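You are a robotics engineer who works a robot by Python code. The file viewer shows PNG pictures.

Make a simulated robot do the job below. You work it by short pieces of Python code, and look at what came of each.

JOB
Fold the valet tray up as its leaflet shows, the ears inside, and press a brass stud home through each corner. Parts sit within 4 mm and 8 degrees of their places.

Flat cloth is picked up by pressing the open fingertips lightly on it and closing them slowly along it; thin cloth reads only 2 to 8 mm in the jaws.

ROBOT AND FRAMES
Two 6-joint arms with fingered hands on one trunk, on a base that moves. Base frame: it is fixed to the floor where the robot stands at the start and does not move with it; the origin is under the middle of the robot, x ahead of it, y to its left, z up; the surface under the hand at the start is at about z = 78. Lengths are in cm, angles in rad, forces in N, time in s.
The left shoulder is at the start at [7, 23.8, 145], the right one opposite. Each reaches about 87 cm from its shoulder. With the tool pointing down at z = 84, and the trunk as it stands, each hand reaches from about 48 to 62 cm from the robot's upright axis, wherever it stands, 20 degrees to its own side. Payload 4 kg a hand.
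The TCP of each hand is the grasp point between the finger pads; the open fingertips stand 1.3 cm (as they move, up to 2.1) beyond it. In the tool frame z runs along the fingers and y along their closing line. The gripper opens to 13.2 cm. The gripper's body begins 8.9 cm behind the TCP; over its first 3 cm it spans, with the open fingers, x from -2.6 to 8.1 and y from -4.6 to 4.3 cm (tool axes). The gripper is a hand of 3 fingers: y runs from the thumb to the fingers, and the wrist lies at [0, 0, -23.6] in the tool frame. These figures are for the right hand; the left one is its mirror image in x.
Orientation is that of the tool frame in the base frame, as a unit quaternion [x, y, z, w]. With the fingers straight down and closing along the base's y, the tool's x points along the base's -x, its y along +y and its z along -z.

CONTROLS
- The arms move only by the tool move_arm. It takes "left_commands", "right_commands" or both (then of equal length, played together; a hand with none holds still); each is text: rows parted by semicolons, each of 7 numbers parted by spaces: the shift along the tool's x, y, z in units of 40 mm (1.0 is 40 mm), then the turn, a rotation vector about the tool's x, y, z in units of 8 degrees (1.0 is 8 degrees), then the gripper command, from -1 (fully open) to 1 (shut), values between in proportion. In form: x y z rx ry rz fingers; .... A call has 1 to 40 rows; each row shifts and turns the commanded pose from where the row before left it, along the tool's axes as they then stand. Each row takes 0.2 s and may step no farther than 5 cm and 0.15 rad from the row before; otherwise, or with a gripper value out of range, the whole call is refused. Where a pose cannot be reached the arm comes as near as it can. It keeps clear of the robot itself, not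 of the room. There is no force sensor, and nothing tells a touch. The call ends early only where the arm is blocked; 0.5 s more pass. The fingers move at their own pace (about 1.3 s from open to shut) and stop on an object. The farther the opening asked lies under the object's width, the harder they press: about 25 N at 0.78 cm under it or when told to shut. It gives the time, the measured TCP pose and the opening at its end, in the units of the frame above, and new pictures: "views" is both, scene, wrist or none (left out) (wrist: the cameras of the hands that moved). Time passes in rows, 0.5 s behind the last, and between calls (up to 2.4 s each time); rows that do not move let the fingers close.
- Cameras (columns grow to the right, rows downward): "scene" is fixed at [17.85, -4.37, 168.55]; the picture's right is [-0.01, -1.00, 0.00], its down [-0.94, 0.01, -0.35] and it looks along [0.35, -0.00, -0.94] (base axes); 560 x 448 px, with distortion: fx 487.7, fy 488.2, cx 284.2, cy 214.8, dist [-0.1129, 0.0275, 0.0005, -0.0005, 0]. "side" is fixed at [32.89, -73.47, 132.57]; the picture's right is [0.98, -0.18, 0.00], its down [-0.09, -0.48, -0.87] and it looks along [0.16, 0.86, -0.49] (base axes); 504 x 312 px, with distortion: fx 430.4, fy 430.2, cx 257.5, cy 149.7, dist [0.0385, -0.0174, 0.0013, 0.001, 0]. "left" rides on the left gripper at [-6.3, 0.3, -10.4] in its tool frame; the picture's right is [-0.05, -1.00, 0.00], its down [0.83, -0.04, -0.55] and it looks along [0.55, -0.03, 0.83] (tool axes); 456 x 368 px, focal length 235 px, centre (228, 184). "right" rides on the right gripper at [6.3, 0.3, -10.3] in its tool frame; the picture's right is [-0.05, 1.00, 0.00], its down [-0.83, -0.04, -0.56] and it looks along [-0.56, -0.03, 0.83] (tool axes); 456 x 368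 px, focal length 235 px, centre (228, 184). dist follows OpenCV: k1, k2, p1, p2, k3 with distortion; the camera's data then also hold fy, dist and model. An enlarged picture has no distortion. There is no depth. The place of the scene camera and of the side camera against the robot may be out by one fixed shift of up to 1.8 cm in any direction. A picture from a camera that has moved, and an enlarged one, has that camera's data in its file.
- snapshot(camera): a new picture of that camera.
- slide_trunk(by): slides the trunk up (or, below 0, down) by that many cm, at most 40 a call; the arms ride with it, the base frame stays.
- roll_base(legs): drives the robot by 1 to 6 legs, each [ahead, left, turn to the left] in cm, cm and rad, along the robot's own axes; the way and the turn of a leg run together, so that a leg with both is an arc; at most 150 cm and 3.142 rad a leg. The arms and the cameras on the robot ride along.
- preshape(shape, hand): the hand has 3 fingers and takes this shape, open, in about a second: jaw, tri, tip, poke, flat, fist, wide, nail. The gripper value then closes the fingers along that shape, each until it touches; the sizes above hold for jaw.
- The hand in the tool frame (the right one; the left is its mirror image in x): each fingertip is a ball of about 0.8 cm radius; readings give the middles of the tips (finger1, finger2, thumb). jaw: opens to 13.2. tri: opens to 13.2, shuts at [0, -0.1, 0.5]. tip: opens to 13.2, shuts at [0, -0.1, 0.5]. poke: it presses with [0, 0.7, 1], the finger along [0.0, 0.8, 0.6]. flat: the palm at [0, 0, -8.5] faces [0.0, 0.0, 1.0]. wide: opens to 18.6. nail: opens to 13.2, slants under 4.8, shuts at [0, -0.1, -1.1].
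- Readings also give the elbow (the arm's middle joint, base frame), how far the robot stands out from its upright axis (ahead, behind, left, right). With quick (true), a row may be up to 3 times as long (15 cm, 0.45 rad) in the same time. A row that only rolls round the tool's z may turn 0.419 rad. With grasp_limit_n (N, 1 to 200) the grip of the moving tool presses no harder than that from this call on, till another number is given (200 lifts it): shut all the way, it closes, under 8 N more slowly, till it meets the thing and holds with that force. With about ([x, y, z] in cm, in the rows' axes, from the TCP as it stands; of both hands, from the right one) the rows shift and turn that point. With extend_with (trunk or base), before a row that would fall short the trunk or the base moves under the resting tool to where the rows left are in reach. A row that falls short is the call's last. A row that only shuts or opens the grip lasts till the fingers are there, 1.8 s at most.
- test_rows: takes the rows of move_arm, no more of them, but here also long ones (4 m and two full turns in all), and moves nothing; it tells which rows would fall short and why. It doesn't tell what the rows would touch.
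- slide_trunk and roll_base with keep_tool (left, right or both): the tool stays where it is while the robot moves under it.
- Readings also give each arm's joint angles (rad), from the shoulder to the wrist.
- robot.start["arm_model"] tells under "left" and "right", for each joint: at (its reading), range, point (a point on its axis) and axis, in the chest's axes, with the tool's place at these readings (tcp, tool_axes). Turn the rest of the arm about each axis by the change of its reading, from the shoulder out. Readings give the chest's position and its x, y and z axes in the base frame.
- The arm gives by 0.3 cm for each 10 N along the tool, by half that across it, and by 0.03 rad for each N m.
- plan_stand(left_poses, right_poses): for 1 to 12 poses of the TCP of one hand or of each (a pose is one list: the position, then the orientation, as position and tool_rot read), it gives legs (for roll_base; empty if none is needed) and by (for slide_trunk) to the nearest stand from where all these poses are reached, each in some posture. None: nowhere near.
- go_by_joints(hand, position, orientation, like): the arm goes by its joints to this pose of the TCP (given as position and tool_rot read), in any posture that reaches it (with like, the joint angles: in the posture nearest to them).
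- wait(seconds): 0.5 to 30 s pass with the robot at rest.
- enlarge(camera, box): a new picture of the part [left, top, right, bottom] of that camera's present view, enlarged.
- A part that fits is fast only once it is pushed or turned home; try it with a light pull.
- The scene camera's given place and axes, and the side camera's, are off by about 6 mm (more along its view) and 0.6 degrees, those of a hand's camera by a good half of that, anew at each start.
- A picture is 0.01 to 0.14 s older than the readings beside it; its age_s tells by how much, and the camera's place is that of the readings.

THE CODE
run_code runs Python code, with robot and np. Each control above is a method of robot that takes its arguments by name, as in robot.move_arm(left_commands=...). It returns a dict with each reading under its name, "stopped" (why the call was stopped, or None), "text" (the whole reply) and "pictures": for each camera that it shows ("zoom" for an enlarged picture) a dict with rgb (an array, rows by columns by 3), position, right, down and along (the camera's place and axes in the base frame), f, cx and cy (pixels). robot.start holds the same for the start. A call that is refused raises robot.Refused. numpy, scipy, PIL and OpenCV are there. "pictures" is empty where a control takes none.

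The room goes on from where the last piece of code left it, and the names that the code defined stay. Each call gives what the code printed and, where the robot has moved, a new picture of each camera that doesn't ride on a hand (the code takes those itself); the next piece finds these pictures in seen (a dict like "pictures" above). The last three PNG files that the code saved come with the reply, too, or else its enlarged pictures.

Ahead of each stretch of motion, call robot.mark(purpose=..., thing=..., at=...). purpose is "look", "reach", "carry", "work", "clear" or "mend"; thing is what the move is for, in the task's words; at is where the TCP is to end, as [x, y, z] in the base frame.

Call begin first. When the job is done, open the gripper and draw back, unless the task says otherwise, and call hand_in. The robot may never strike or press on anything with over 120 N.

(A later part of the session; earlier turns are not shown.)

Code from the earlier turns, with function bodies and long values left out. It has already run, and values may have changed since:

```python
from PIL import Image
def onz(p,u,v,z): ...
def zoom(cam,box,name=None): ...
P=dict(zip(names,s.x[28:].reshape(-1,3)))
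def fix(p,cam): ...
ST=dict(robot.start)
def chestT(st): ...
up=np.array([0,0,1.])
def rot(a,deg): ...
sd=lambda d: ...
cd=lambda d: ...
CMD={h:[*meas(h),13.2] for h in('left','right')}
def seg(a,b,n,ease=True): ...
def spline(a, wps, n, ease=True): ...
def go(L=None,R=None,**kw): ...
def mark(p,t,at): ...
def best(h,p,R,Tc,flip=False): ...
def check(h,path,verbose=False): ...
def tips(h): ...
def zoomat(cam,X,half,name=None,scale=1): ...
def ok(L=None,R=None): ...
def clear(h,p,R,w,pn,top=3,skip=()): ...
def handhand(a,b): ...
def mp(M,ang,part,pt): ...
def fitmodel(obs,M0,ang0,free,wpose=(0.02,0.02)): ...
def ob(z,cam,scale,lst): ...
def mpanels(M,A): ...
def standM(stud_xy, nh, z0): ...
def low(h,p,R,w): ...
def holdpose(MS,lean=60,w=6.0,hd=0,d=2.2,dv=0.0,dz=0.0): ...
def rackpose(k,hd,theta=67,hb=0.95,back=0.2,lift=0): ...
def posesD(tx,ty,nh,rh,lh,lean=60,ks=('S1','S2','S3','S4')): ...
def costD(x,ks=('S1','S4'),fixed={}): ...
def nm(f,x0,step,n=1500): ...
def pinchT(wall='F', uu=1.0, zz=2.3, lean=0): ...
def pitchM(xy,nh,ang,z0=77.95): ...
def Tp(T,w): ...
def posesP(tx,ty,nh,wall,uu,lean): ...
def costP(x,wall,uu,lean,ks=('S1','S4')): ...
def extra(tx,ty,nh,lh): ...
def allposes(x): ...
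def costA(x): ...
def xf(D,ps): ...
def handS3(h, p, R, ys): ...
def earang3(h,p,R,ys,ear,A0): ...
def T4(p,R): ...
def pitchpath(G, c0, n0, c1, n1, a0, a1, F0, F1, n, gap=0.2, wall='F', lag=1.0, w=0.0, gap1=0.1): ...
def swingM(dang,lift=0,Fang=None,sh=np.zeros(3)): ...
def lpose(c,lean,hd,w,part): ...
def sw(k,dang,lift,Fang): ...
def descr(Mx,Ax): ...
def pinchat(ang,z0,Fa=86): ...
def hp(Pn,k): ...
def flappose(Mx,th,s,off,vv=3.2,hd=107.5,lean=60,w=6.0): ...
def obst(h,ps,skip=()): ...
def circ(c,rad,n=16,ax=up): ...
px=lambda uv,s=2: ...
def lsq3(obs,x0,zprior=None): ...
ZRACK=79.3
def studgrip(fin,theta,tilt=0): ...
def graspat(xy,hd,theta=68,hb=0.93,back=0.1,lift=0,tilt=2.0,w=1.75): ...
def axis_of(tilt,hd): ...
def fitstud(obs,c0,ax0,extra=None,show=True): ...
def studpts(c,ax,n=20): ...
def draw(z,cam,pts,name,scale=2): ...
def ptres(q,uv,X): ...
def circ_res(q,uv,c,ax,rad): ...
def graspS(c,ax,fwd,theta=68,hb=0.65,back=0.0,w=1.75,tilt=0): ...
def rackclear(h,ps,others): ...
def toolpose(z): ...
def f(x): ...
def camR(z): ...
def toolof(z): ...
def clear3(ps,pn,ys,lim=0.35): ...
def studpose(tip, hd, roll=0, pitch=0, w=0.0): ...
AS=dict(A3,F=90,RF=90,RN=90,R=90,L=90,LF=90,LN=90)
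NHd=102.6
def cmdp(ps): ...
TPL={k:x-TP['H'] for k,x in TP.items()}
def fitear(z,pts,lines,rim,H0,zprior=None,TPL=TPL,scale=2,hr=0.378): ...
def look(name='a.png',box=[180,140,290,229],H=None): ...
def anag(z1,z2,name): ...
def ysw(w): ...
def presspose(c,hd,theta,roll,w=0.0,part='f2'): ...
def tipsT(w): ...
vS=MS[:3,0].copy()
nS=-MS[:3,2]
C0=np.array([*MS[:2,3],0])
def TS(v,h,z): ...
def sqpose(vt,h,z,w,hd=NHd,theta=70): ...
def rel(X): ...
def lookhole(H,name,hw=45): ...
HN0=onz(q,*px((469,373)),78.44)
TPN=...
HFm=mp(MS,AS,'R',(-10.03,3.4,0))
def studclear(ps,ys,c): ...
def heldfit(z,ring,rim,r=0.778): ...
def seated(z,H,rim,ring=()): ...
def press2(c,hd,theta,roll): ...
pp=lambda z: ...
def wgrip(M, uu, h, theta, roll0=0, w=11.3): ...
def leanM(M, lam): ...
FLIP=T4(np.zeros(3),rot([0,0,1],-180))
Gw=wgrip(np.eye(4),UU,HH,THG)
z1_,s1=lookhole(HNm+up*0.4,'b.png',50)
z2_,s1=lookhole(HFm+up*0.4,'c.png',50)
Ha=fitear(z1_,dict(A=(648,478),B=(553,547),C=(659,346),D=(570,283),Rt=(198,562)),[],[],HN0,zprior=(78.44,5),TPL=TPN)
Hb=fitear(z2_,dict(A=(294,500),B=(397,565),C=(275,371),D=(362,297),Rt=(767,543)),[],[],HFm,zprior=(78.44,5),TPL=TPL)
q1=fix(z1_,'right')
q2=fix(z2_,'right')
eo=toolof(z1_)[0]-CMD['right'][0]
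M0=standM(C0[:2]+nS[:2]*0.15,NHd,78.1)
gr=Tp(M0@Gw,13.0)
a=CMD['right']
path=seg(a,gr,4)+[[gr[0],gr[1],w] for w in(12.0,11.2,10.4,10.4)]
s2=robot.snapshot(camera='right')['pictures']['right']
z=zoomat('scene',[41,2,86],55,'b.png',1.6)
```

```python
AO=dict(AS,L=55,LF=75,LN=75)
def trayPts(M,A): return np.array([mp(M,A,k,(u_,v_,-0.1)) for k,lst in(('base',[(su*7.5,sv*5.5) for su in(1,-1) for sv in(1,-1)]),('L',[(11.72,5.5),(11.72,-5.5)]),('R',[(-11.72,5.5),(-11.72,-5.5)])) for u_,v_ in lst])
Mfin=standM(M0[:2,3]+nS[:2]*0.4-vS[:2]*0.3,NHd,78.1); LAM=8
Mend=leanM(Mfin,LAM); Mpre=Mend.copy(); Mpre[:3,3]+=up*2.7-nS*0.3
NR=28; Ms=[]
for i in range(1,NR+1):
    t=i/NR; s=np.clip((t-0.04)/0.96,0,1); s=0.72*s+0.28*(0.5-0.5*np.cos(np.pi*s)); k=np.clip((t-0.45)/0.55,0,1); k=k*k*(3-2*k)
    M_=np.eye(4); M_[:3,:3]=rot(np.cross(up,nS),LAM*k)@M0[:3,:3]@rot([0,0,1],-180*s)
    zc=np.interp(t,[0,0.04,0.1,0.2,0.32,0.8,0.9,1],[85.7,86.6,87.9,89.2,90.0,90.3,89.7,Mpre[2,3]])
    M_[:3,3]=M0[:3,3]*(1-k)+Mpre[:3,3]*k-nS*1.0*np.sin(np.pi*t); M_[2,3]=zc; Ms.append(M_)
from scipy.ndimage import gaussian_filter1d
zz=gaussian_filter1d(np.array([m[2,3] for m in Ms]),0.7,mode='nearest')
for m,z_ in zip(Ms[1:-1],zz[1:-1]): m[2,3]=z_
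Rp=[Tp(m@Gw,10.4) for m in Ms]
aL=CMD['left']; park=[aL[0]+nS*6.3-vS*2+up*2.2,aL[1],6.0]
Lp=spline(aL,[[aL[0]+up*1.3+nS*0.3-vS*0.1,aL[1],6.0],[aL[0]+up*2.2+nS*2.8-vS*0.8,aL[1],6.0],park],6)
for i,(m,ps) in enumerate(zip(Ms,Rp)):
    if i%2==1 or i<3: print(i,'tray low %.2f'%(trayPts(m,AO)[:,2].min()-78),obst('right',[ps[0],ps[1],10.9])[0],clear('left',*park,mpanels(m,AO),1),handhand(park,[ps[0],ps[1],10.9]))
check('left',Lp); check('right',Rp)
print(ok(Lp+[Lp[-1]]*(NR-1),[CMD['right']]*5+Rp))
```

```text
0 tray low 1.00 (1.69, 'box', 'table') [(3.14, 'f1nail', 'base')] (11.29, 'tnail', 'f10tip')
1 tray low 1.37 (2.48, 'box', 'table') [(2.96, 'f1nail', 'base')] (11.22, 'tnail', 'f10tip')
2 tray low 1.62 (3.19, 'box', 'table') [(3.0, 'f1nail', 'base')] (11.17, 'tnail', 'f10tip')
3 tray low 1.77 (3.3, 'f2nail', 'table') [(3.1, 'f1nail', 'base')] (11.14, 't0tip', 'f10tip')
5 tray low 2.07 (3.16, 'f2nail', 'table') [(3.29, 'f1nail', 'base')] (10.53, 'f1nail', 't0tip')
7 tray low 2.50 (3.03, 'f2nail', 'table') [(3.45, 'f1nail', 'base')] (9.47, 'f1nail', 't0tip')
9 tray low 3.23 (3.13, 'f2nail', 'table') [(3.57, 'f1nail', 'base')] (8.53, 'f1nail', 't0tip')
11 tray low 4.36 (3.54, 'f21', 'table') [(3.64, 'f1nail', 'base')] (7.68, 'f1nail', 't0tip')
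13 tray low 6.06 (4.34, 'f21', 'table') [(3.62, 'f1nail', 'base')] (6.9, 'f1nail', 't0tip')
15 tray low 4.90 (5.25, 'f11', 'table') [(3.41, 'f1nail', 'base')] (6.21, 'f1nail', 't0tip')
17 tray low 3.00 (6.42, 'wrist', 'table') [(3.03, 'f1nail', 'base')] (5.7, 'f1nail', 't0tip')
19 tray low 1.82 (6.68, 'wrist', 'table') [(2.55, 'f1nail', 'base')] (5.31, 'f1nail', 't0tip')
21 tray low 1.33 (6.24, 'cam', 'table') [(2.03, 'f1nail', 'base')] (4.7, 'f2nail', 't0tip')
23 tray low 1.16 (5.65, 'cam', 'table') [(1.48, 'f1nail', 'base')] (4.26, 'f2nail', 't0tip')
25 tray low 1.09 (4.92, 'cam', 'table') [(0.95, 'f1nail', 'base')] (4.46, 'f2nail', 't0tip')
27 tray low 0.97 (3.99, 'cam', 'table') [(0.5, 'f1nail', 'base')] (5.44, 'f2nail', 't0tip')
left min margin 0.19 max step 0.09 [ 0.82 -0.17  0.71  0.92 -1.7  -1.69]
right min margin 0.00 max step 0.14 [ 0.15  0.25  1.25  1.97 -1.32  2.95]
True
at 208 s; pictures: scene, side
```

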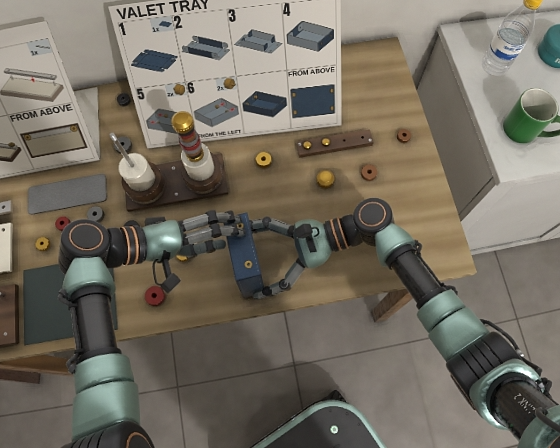

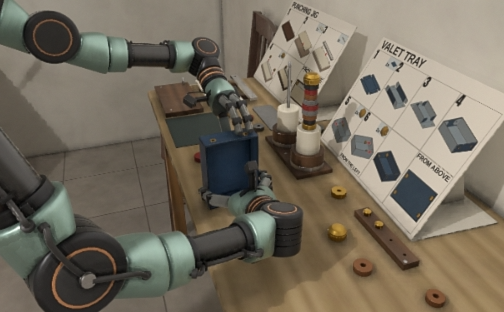

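```python
Mpre=leanM(Mfin,4); Mpre[:3,3]+=up*3.0+nS*0.1
NR=27; Ms=[]
for i in range(1,NR+1):
    t=i/NR; s=0.7*t+0.3*(0.5-0.5*np.cos(np.pi*t)); k=np.clip((t-0.45)/0.55,0,1); k=k*k*(3-2*k)
    M_=np.eye(4); M_[:3,:3]=rot(np.cross(up,nS),4*k)@M0[:3,:3]@rot([0,0,1],-180*s)
    M_[:3,3]=M0[:3,3]*(1-k)+Mpre[:3,3]*k-nS*1.0*np.sin(np.pi*t); M_[2,3]=np.interp(t,[0,0.1,0.25,0.8,0.9,1],[87.5,88.7,89.9,90.4,89.9,Mpre[2,3]]); Ms.append(M_)
Rp=[Tp(m@Gw,10.4) for m in Ms]; a=CMD['right']
park=[aL[0]+nS*6.6-vS*2+up*2.2,aL[1],6.0]
Lp=spline(aL,[[aL[0]+up*1.3+nS*0.3-vS*0.1,aL[1],6.0],[aL[0]+up*2.2+nS*2.8-vS*0.8,aL[1],6.0],park],6)
lift=[[a[0]+up*dz,a[1],10.4] for dz in(0.4,1.1,1.8)]
print(min(trayPts(m,AO)[:,2].min()-78 for m in Ms),min(clear('left',*park,mpanels(m,AO),1)[0] for m in Ms)); check('right',lift+Rp)
L_=Lp+[Lp[-1]]*2; R_=[a]*5+lift
assert ok(L_,R_)
mark('carry','valet tray',Tp(Mend@FLIP@Gw,0)[0])
r=go(L_,R_,views='none')
s3=robot.snapshot(camera='right')['pictures']['right']; anag(s2,s3,'a.png')
z=zoomat('side',[41,2,87],75,'b.png',2)
```

```text
1.0192914272617486 (1.46, 'f1nail', 'base')
right min margin 0.07 max step 0.13 [ 0.16  0.24  1.19  2.05 -1.36  2.88]
t 210.8 stopped None
  left [39.64, 11.22, 92.8] [0.858, 0.119, 0.068, 0.495] w 5.92 [[-1.23, 3.67, 0.51], [1.23, 3.8, 0.53], [0.04, -3.98, 0.32]] [0.784, -0.171, 0.0, 0.782, 0.918, -1.723, -1.66]
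  right [40.94, 1.26, 83.99] [0.492, 0.617, 0.384, -0.479] w 10.91 [[1.23, 6.1, 0.56], [-1.25, 6.06, 0.67], [0.06, -6.28, 0.48]] [0.136, 0.279, 0.0, 1.26, 1.639, -1.279, -0.103]
  left meas-cmd [ 0.06 -0.18  0.18] [0.03 0.07 0.26]
  right meas-cmd [ 0.13 -0.02 -0.03] [-0.2  -0.19  0.15]
   ["left joints allow a turn about the tool's z of: [1.222, -4.538]", "right joints allow a turn about the tool's z of: [2.967, -2.793]", 'chest position: [-10.89, -14.82, 127.85]']
at 211 s; pictures: scene, side, a.png, b.png
```

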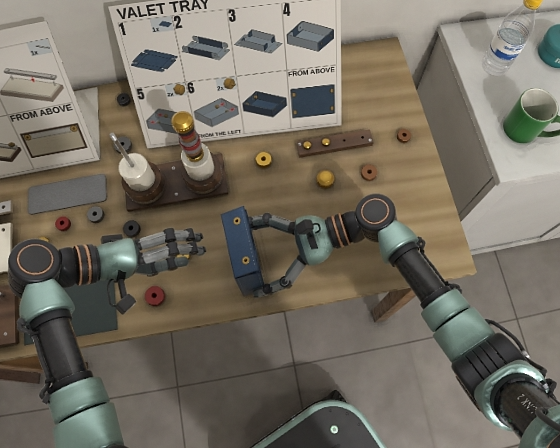

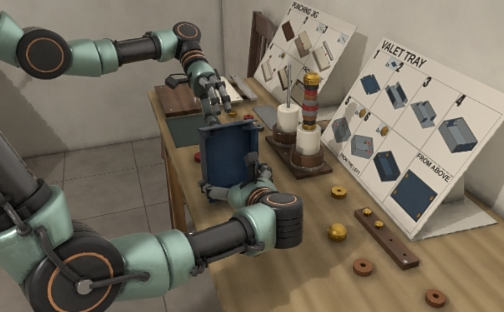

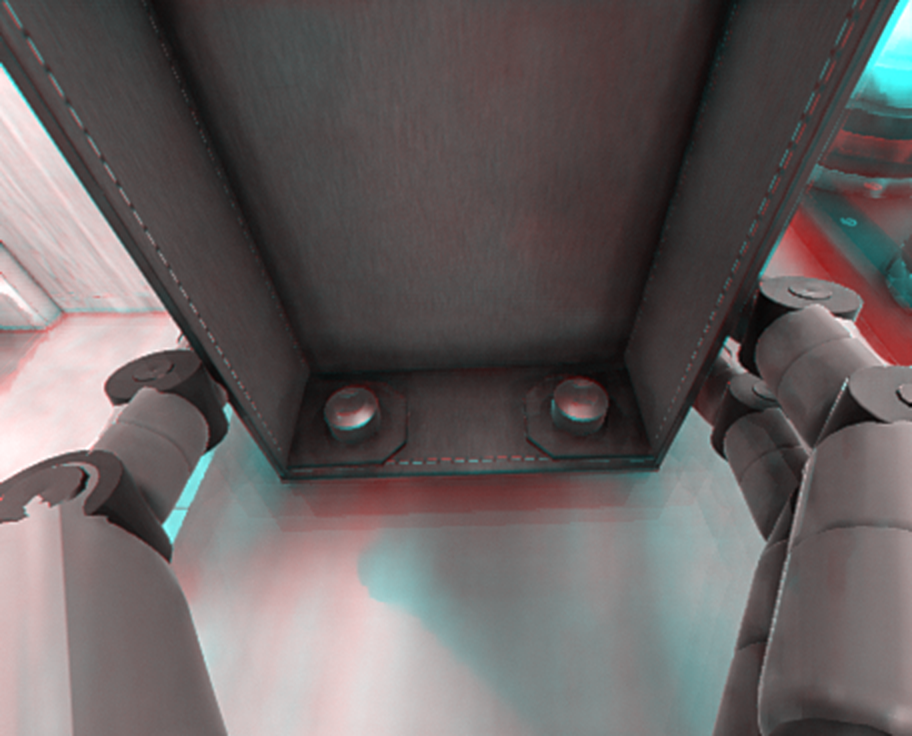

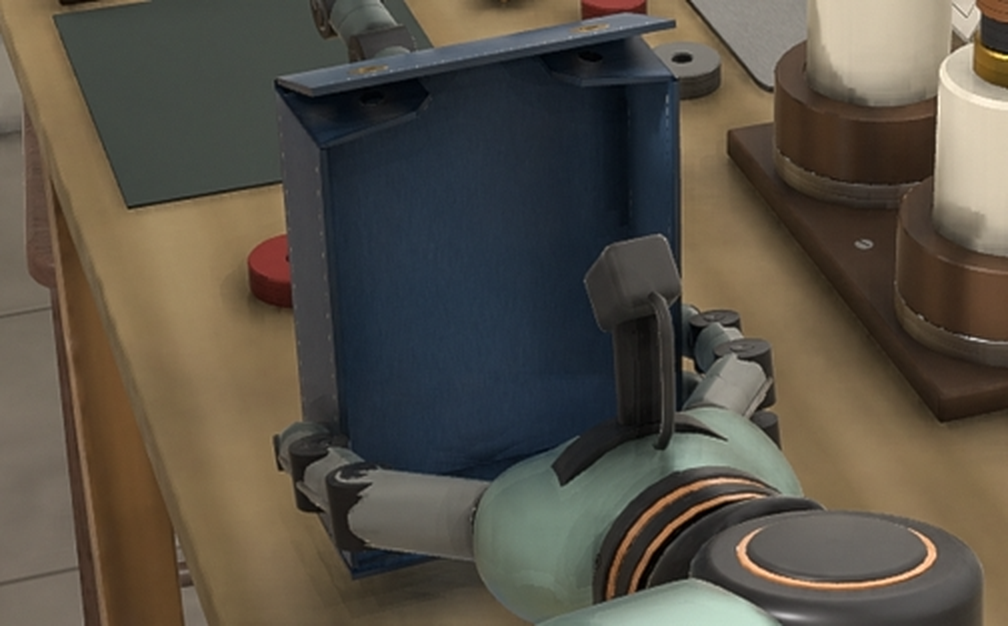

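```python
assert ok(None,Rp)
r=go(None,Rp,views='none')
s4=robot.snapshot(camera='right')['pictures']['right']; anag(s3,s4,'a.png')
zs=zoomat('side',[41,2,87],75,'b.png',2); zc=zoomat('scene',[41,3,88],55,'c.png',1.6)
```

```text
t 216.6 stopped None
  left [39.61, 11.24, 92.78] [0.858, 0.119, 0.068, 0.495] w 5.92 [[-1.23, 3.67, 0.51], [1.23, 3.8, 0.53], [0.04, -3.98, 0.32]] [0.782, -0.169, 0.0, 0.784, 0.918, -1.723, -1.66]
  right [40.24, 2.47, 92.19] [-0.501, 0.401, 0.6, 0.477] w 10.91 [[1.23, 6.1, 0.56], [-1.25, 6.06, 0.67], [0.06, -6.28, 0.48]] [0.15, 0.246, 0.0, 1.199, 2.051, -1.361, 2.885]
  left meas-cmd [ 0.03 -0.16  0.16] [0.03 0.07 0.26]
  right meas-cmd [ 0.    0.   -0.21] [0.08 0.21 0.27]
   ["right joints allow a turn about the tool's z of: [0.0, -5.76]", 'chest position: [-10.89, -14.81, 127.85]']
at 217 s; pictures: scene, side, a.png, b.png, c.png
```

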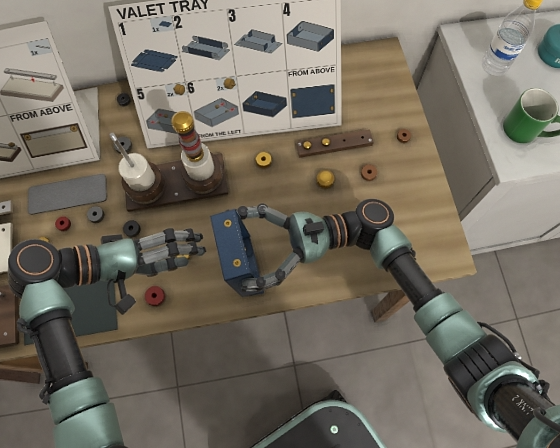

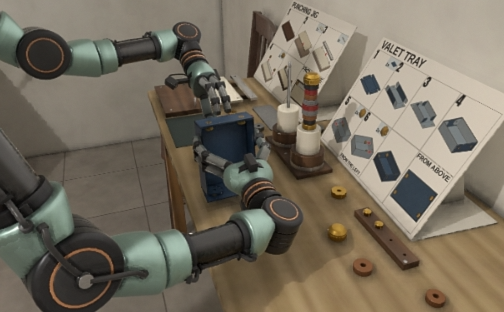

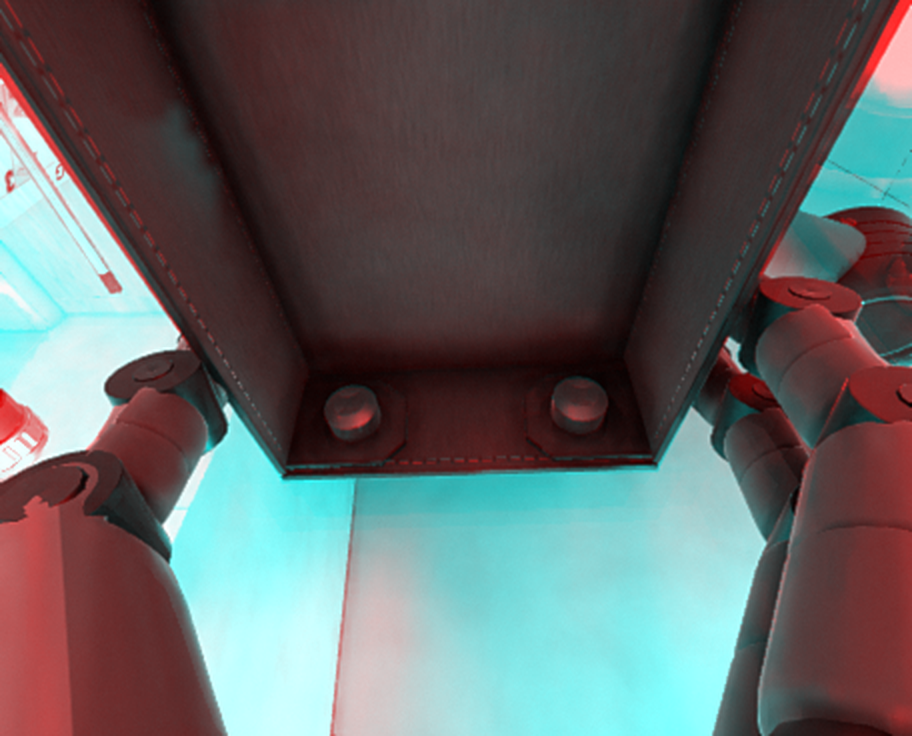

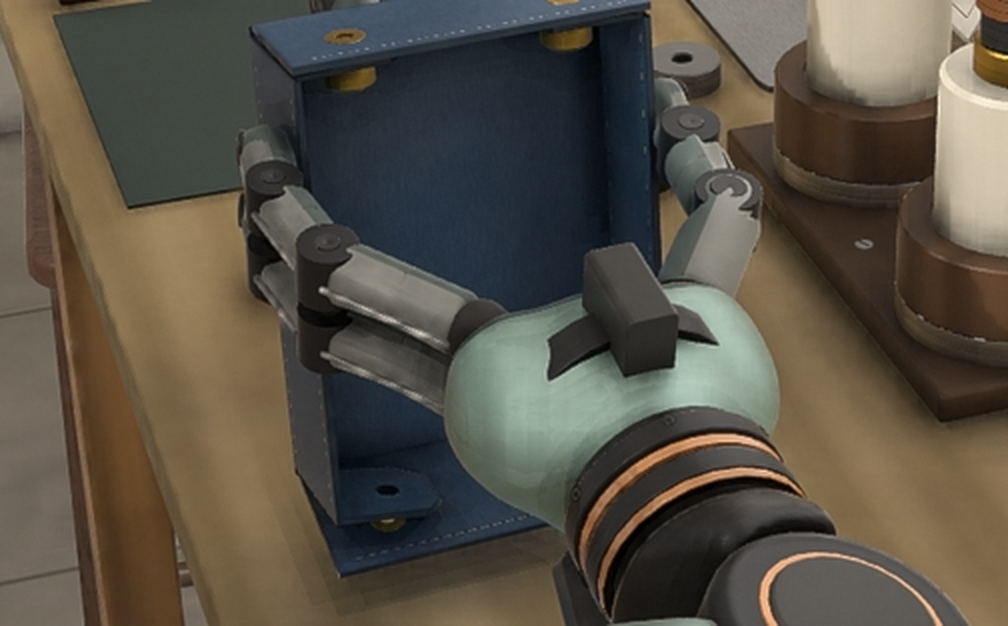

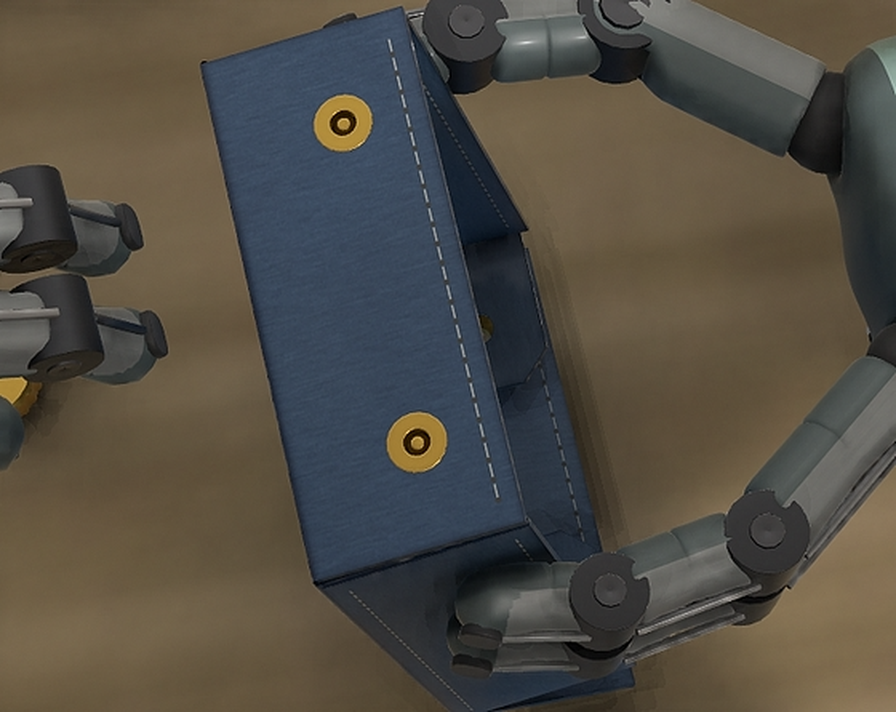

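```python
HOLD0=[np.array([42.97,5.4,90.42]),aL[1],6.0]
def holdfor(M):
    c=np.array([3.0,7.6,2.2,1]); return [HOLD0[0]+(M@c)[:3]-(M0@c)[:3],HOLD0[1],6.0]
LAM=7; Mend=leanM(Mfin,LAM); Mdn=Mend.copy(); Mdn[2,3]-=0.0
a=CMD['right']; e=Tp(Mdn@FLIP@Gw,10.4); Rp=seg(a,e,7)
hL=holdfor(Mend); Lp=spline(CMD['left'],[[hL[0]+up*1.5+nS*0.6-vS*0.4,hL[1],6.0],hL],7)
L_=[CMD['left']]*5+Lp; R_=Rp+[e]*5
print(obst('right',[e[0],e[1],10.9])[:2]); pe=mpanels(Mend@FLIP,dict(AS,L=83))
print([clear('left',*ps,pe,1)[0] for ps in Lp],handhand(hL,[e[0],e[1],10.9])); check('left',Lp); check('right',Rp)
assert ok(L_,R_)
r=go(L_,R_,views='none')
s5=robot.snapshot(camera='right')['pictures']['right']; anag(s4,s5,'a.png')
zs=zoomat('side',[41,2,86],75,'b.png',2); zc=zoomat('scene',[41,3,87],55,'c.png',1.6)
```

```text
[(1.08, 'cam', 'table'), (9.23, 'wrist', 'cap')]
[(1.97, 'f10tip', 'base'), (1.67, 'f10tip', 'base'), (1.43, 'f10tip', 'endR'), (1.13, 'f10tip', 'endR'), (0.77, 'f10tip', 'endR'), (0.0, 'f10tip', 'endR'), (-0.63, 'f10tip', 'endR')] (3.06, 'f20tip', 't0tip')
left min margin 0.26 max step 0.07 [ 0.91 -0.23  0.46  0.9  -1.56 -1.78]
right min margin 0.07 max step 0.02 [ 0.17  0.23  1.12  1.99 -1.36  2.84]
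t 219.5 stopped None
  left [42.27, 7.41, 90.92] [0.857, 0.115, 0.067, 0.497] w 6.1 [[-1.16, 3.92, 0.54], [1.2, 3.93, 0.47], [0.04, -3.98, 0.32]] [0.892, -0.236, 0.0, 0.503, 0.894, -1.573, -1.761]
  right [40.16, 2.89, 89.41] [-0.518, 0.414, 0.586, 0.466] w 10.91 [[1.23, 6.1, 0.56], [-1.25, 6.06, 0.67], [0.06, -6.28, 0.48]] [0.173, 0.232, 0.0, 1.122, 1.993, -1.368, 2.845]
  left meas-cmd [ 0.09 -0.14  0.35] [-0.21 -0.09 -0.2 ]
  right meas-cmd [ 0.03 -0.06 -0.11] [-0.09  0.12  0.29]
   ["left joints allow a turn about the tool's z of: [1.222, -4.712]", "right joints allow a turn about the tool's z of: [0.175, -5.76]", 'chest position: [-10.93, -14.85, 127.86]']
at 219 s; pictures: scene, side, a.png, b.png, c.png
```

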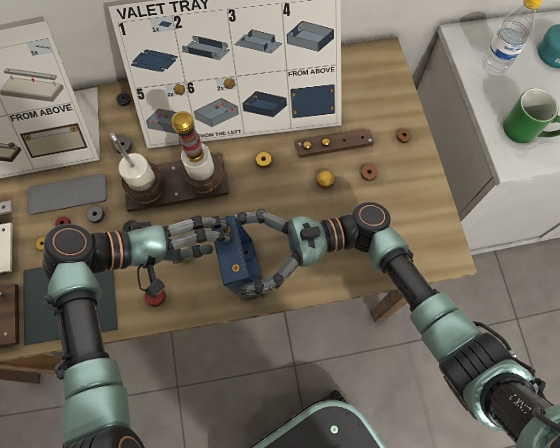

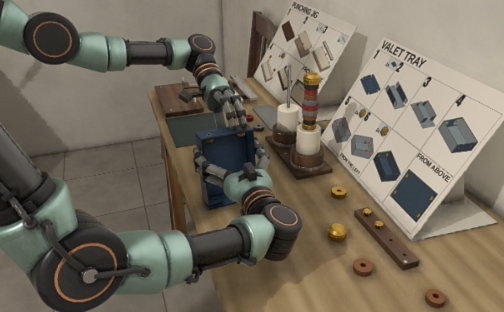

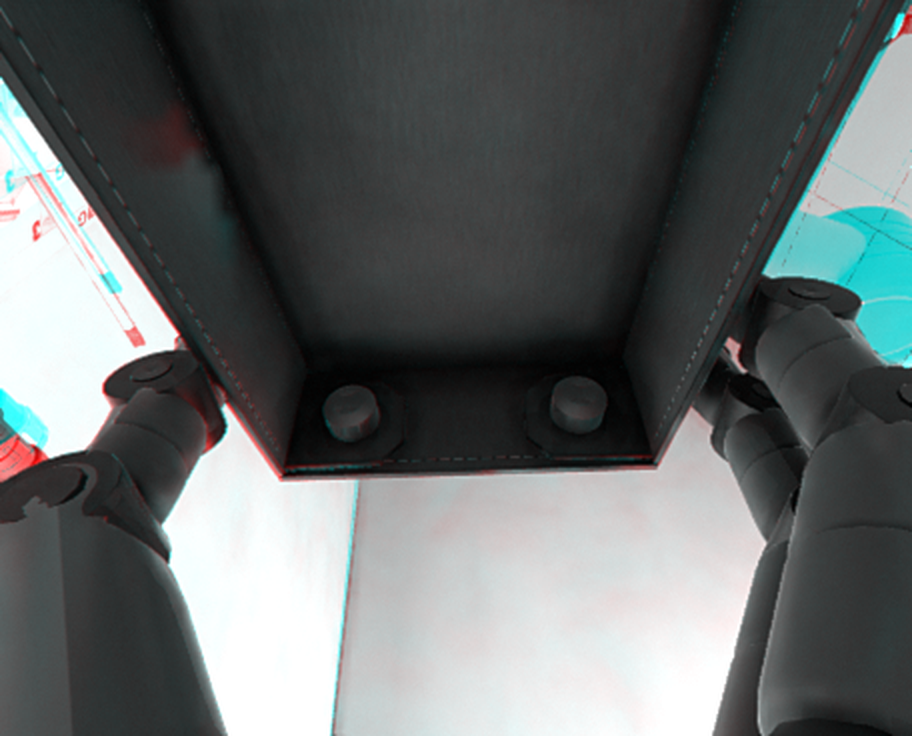

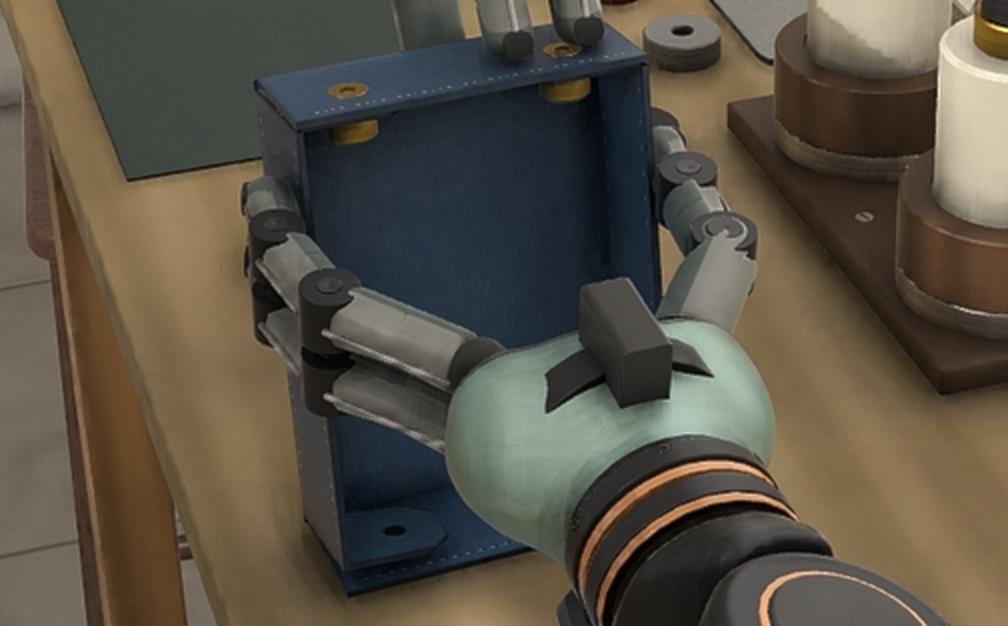

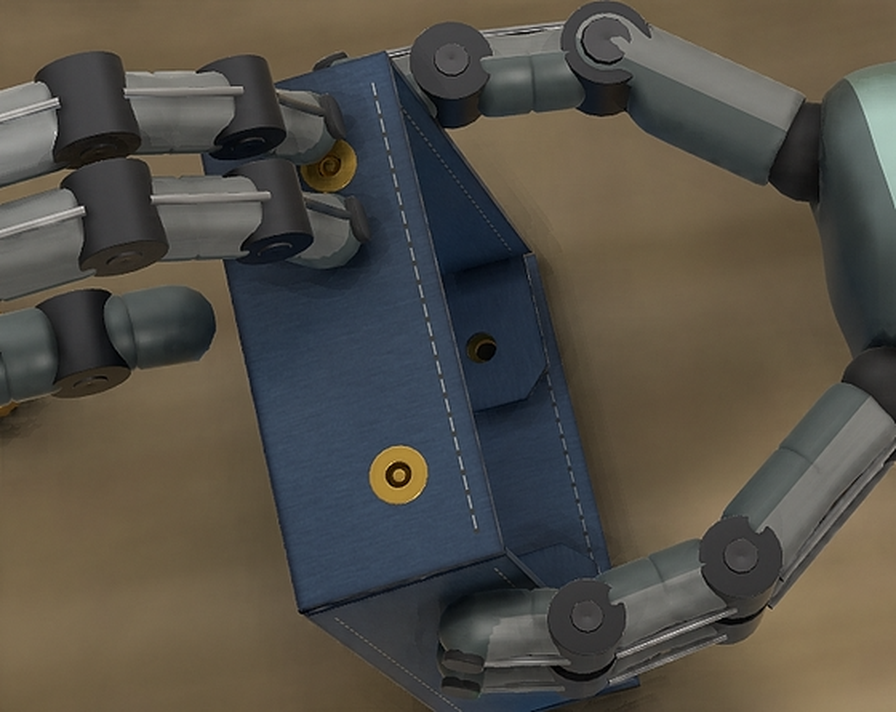

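```python
Tc=chestT(ST)
for S,oth in(('S2',['S1']),('S1',[])):
  for th in(59,67):
    for hd in(30,38,46,58,64,70,76,82):
        ps=graspat(P[S],hd,th,0.84,0.28,0,2.0,1.75); m=best('right',ps[0],ps[1],Tc)[1]
        if m>0: print(S,th,hd,'m %.2f'%m,{k:x for k,x in rackclear('right',ps,oth).items() if 'nail' in k},[o for o in obst('right',ps,('S1','S2','S3','S4')) if o[2]!='rack'][:2])
```

```text
S2 59 30 m 0.29 {'f2nail': -0.1, 'tnail': -0.28, 'S1:tnail': 0.62} [(-0.12, 't1', 'cap'), (0.99, 'tnail', 'table')]
S2 59 38 m 0.31 {'f2nail': -0.1, 'tnail': -0.28, 'S1:tnail': 0.78} [(-0.22, 't1', 'cap'), (0.99, 'tnail', 'table')]
S2 59 46 m 0.39 {'f2nail': -0.1, 'tnail': -0.28, 'S1:tnail': 1.04} [(-0.22, 't1', 'cap'), (0.99, 'tnail', 'table')]
S2 59 58 m 0.59 {'f2nail': 0.11, 'tnail': -0.18, 'S1:tnail': 1.51} [(0.05, 't1', 'cap'), (0.99, 'tnail', 'table')]
S2 59 64 m 0.61 {'tnail': -0.02, 'S1:tnail': 1.77} [(0.45, 't1', 'cap'), (0.99, 'tnail', 'table')]
S2 59 70 m 0.40 {'tnail': 0.11, 'S1:tnail': 2.04} [(0.94, 't1', 'cap'), (0.99, 'tnail', 'table')]
S2 67 30 m 0.08 {'f2nail': 0.0, 'tnail': -0.2, 'S1:tnail': 0.61} [(-0.69, 't1', 'cap'), (1.07, 'tnail', 'table')]
S2 67 38 m 0.15 {'f2nail': 0.0, 'tnail': -0.2, 'S1:tnail': 0.75} [(-0.75, 't1', 'cap'), (1.07, 'tnail', 'table')]
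S2 67 46 m 0.29 {'f2nail': 0.0, 'tnail': -0.2, 'S1:tnail': 1.0} [(-0.75, 't1', 'cap'), (1.07, 'tnail', 'table')]
S2 67 58 m 0.57 {'tnail': -0.2, 'S1:tnail': 1.47} [(-0.37, 't1', 'cap'), (1.07, 'tnail', 'table')]
S2 67 64 m 0.47 {'tnail': -0.11, 'S1:tnail': 1.73} [(0.22, 't1', 'cap'), (1.07, 'tnail', 'table')]
S2 67 70 m 0.12 {'tnail': 0.04, 'S1:tnail': 2.0} [(0.83, 't1', 'cap'), (1.07, 'tnail', 'table')]
S1 59 30 m 0.31 {'f2nail': -0.1, 'tnail': -0.28} [(0.99, 'tnail', 'table'), (1.98, 't2', 'cap')]
S1 59 38 m 0.33 {'f2nail': -0.1, 'tnail': -0.28} [(0.99, 'tnail', 'table'), (1.28, 't2', 'cap')]
S1 59 46 m 0.39 {'f2nail': -0.1, 'tnail': -0.28} [(0.66, 't2', 'cap'), (0.99, 'tnail', 'table')]
S1 59 58 m 0.57 {'f2nail': 0.1, 'tnail': -0.17} [(-0.04, 't1', 'cap'), (0.99, 'tnail', 'table')]
S1 59 64 m 0.65 {'tnail': -0.02} [(-0.14, 't1', 'cap'), (0.99, 'tnail', 'table')]
S1 59 70 m 0.48 {'tnail': 0.12} [(-0.2, 't1', 'cap'), (0.99, 'tnail', 'table')]
S1 59 76 m 0.15 {} [(-0.2, 't1', 'cap'), (0.99, 'tnail', 'table')]
S1 67 30 m 0.09 {'f2nail': 0.0, 'tnail': -0.2} [(1.07, 'tnail', 'table'), (1.32, 't2', 'cap')]
S1 67 38 m 0.14 {'f2nail': 0.0, 'tnail': -0.2} [(0.61, 't2', 'cap'), (1.07, 'tnail', 'table')]
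S1 67 46 m 0.27 {'f2nail': 0.0, 'tnail': -0.2} [(0.01, 't2', 'cap'), (1.07, 'tnail', 'table')]
S1 67 58 m 0.52 {'tnail': -0.2} [(-0.64, 't2', 'cap'), (1.07, 'tnail', 'table')]
S1 67 64 m 0.54 {'tnail': -0.11} [(-0.69, 't1', 'cap'), (1.07, 'tnail', 'table')]
S1 67 70 m 0.29 {'tnail': 0.04} [(-0.74, 't1', 'cap'), (1.07, 'tnail', 'table')]
at 219 s; pictures: none, as the robot has not moved
```

```python
a=CMD['right']; b=[a[0]-nS*4.5+up*1.2,a[1],13.0]
Rp=[[a[0],a[1],12.2],[a[0]+up*0.1,a[1],13.0]]+seg([a[0]+up*0.1,a[1],13.0],b,4)
assert ok(None,Rp)
mark('clear','valet tray',b[0])
r=go(None,Rp,views='none')
zs=zoomat('side',[40,2,81],45,'b.png',2); zc=zoomat('scene',[41,3,85],50,'c.png',1.6)
```

```text
t 221.9 stopped None
  left [42.27, 7.17, 90.94] [0.857, 0.114, 0.068, 0.498] w 5.97 [[-1.22, 3.88, 0.45], [1.22, 3.85, 0.48], [0.04, -3.98, 0.32]] [0.894, -0.236, 0.0, 0.501, 0.895, -1.571, -1.761]
  right [41.2, -1.55, 90.6] [-0.517, 0.413, 0.586, 0.466] w 12.99 [[1.24, 7.3, 0.46], [-1.13, 7.28, 0.52], [0.08, -7.37, 0.36]] [0.127, 0.333, 0.0, 1.176, 2.086, -1.393, 2.868]
  left meas-cmd [ 0.09 -0.38  0.37] [-0.29 -0.26 -0.25]
  right meas-cmd [ 0.09 -0.11 -0.12] [0.03 0.14 0.3 ]
   ["right joints allow a turn about the tool's z of: [0.0, -5.76]", 'chest position: [-10.9, -14.93, 127.97]']
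at 222 s; pictures: scene, side, b.png, c.png
```

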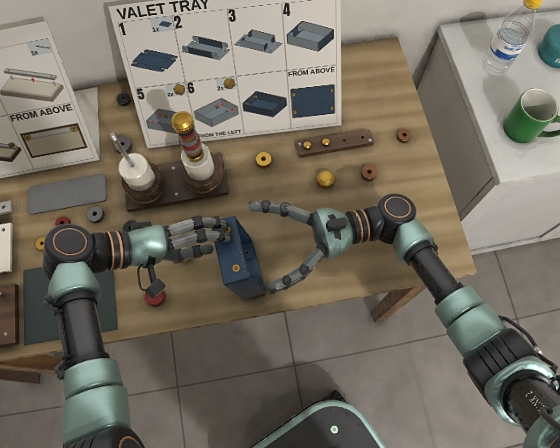

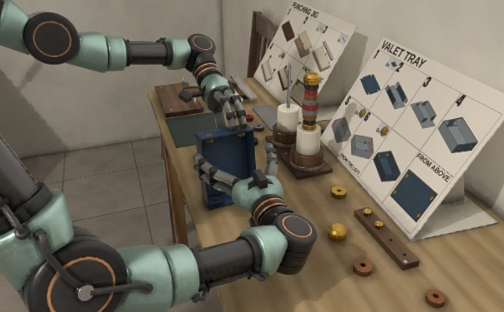

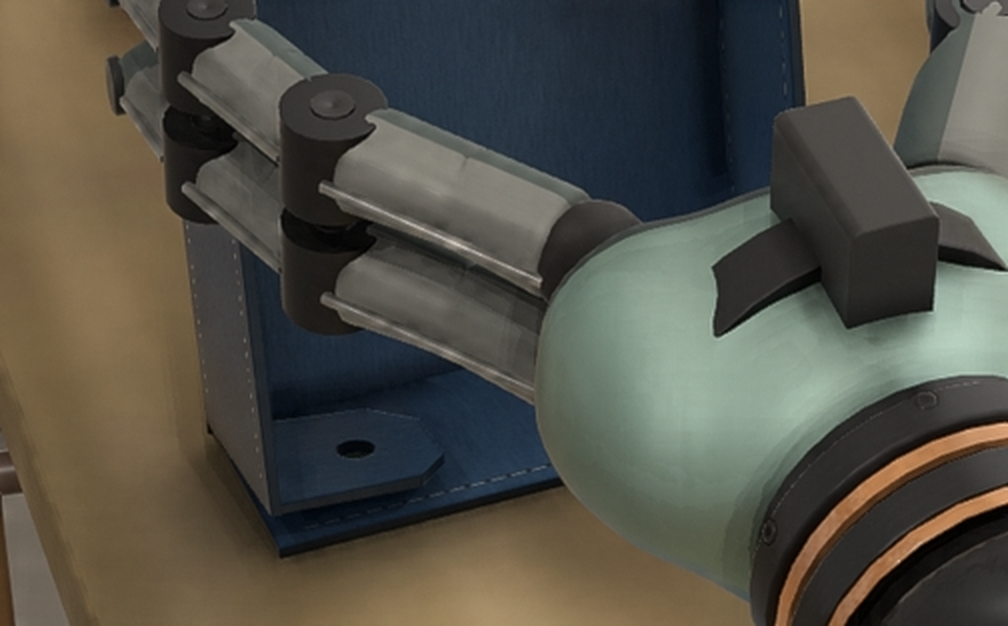

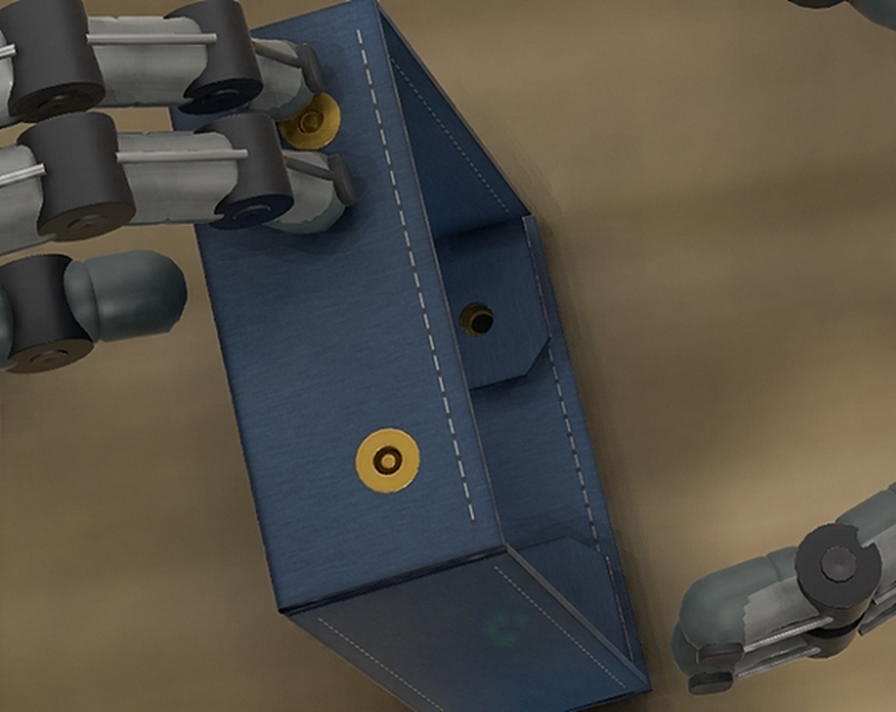

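```python
obsT=ob(zc,'scene',1.6,[((388,461),'L',(10.03,-3.4,-0.22)),((313,120),'L',(10.03,3.4,-0.22)),((281,609),'L',(7.5,-5.5,-0.2)),((505,546),'L',(11.72,-5.5,-0.2)),((477,320),'RF',(-9.35,8.01,0)),((536,217),'R',(-11.72,5.5,0)),((650,689),'R',(-11.72,-5.5,0))])+ob(zs,'side',2,[((355,449),'RN',(-9.35,-8.01,0)),((280,556),'R',(-11.72,-5.5,-0.2)),((208,432),'base',(-7.5,-5.6,-0.2))])
M4,A4=fitmodel(obsT,Mend,dict(AS,R=83,RN=85,RF=85),['R','L']); descr(M4,A4); descr(Mend,dict(AS,R=83)); print(tips('left'),(M4@[3.0,7.6,2.2,1])[:3])
```

```text
res [0.03 0.01 0.02 0.02 0.09 0.04 0.02 0.09 0.03 0.07] {'R': 82.2, 'L': 91.6}
pitch 82.2 roll -0.4 head 103.1 centre [39.63  5.45 85.58]
   creaseN [34.43  3.3  78.18]   creaseF [45.14  5.79 78.1 ]   tipN [35.39 -0.82 78.08]   tipF [46.1   1.68 78.  ]
pitch 83.0 roll 0.0 head 102.6 centre [39.47  5.91 85.64]
   creaseN [34.28  3.92 78.19]   creaseF [45.01  6.32 78.19]   tipN [35.2  -0.21 78.09]   tipF [45.93  2.19 78.09]
[[41.69  4.62 94.09]
 [44.05  5.25 94.05]
 [41.87  8.81 87.32]] [42.87  5.03 93.39]
at 222 s; pictures: none, as the robot has not moved
```

```python
n4=np.array([cd(103.1),sd(103.1),0]); aL=CMD['left']
Lp=[[aL[0]-n4*2.1*t+up*(-0.14*t+0.13*t*(1-t)*1),aL[1],6.0] for t in(0.08,0.25,0.47,0.7,0.9,1.0)]
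GH,GT=68,66.5
g=graspat(P['S2'],GH,GT,0.84,0.28,0,2.0,1.75); hov=[g[0]+up*1.7-np.array([0.15,0.05,0]),g[1],1.75]
def hpr(R):
    z_=R[:,2]; hd=np.degrees(np.arctan2(z_[1],z_[0])); th=np.degrees(np.arccos(-z_[2])); R0=presspose([0,0,0],hd,th,0)[1]; D=R0.T@R; return hd,th,np.degrees(np.arctan2(D[1,0],D[0,0]))
a=CMD['right']; h0=np.array(hpr(a[1])); h0[2]%=360; h1=np.array(hpr(g[1])); print(h0,h1)
NR=29; pts=spline(a,[[np.array([47,-6.5,91.0]),a[1],0],[np.array([57,-11.5,89.0]),a[1],0],[np.array([64.0,-13.8,85.2]),a[1],0],[hov[0],a[1],0]],NR)
Rp=[]
for i,ps in enumerate(pts):
    t=min(1,(i+1)/(NR-1)); s=0.85*t+0.15*(0.5-0.5*np.cos(np.pi*t)); hh=h0+(h1-h0)*s
    Rp.append([ps[0],presspose([0,0,0],*hh)[1],max(1.75,13-1.6*(i+1))])
Rp[-1]=hov
pu=mpanels(standM([39.79,4.55],103.1,78.1),AS)
print(min(obst('right',[p_[0],p_[1],p_[2]+1.5],('S3','S4'))[0] for p_ in Rp),min(clear('right',p_[0],p_[1],p_[2]+1.6,pu,1)[0] for p_ in Rp)); check('right',Rp+[g]); check('left',Lp)
L_=Lp+[Lp[-1]]*(NR-6); print(ok(L_,Rp))
```

```text
[102.6  97.  180. ] [ 67.31  66.47 -20.44]
(1.24, 't1', 'cap') (1.18, 'f10tip', 'wallN')
right min margin 0.18 max step 0.18 [ 0.54  0.51  0.5   1.81 -0.99 -0.6 ]
left min margin 0.19 max step 0.06 [ 0.9  -0.26  0.46  0.88 -1.53 -1.77]
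True
at 222 s; pictures: scene, side
```

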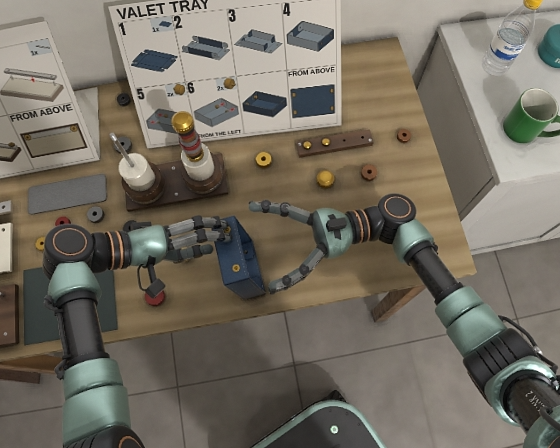

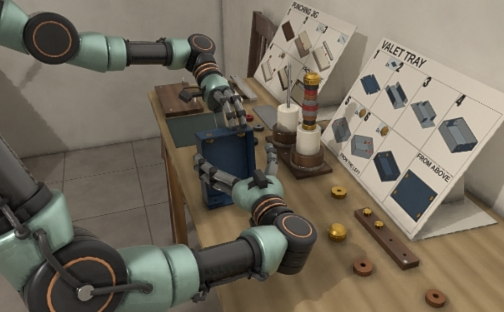

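```python
mark('reach','brass stud',g[0])
r=go(L_,Rp,views='none')
z1_,s1=lookhole(np.array([*P['S2'][:2],79.9]),'a.png',50); print(toolof(z1_)[0]-CMD['right'][0]); draw(z1_,'right',studpts(np.array([*P['S2'][:2],ZRACK+0.05]),up),'a.png')
zc=zoomat('scene',[41,3,85],50,'c.png',1.6); zs=zoomat('side',[40.5,2,85.5],65,'b.png',2)
```

```text
t 228.3 stopped None
  left [42.76, 5.16, 90.82] [0.857, 0.114, 0.068, 0.498] w 5.98 [[-1.22, 3.88, 0.45], [1.22, 3.85, 0.48], [0.04, -3.98, 0.32]] [0.874, -0.271, 0.0, 0.52, 0.874, -1.548, -1.744]
  right [66.36, -14.16, 82.47] [0.604, 0.579, 0.501, -0.22] w 1.63 [[1.21, 1.62, 0.49], [-1.24, 1.63, 0.48], [0.05, -1.85, 0.38]] [0.461, 0.536, 0.0, 0.682, 1.791, -0.963, -0.476]
  left meas-cmd [ 0.1  -0.34  0.39] [-0.29 -0.26 -0.25]
  right meas-cmd [ 0.14  0.01 -0.09] [0.03 0.34 0.04]
   ["left joints allow a turn about the tool's z of: [1.222, -4.712]", "right joints allow a turn about the tool's z of: [3.491, -2.443]", 'chest position: [-10.93, -14.94, 127.94]']
[ 0.07 -0.17  0.03]
at 228 s; pictures: scene, side, a.png, c.png, b.png
```

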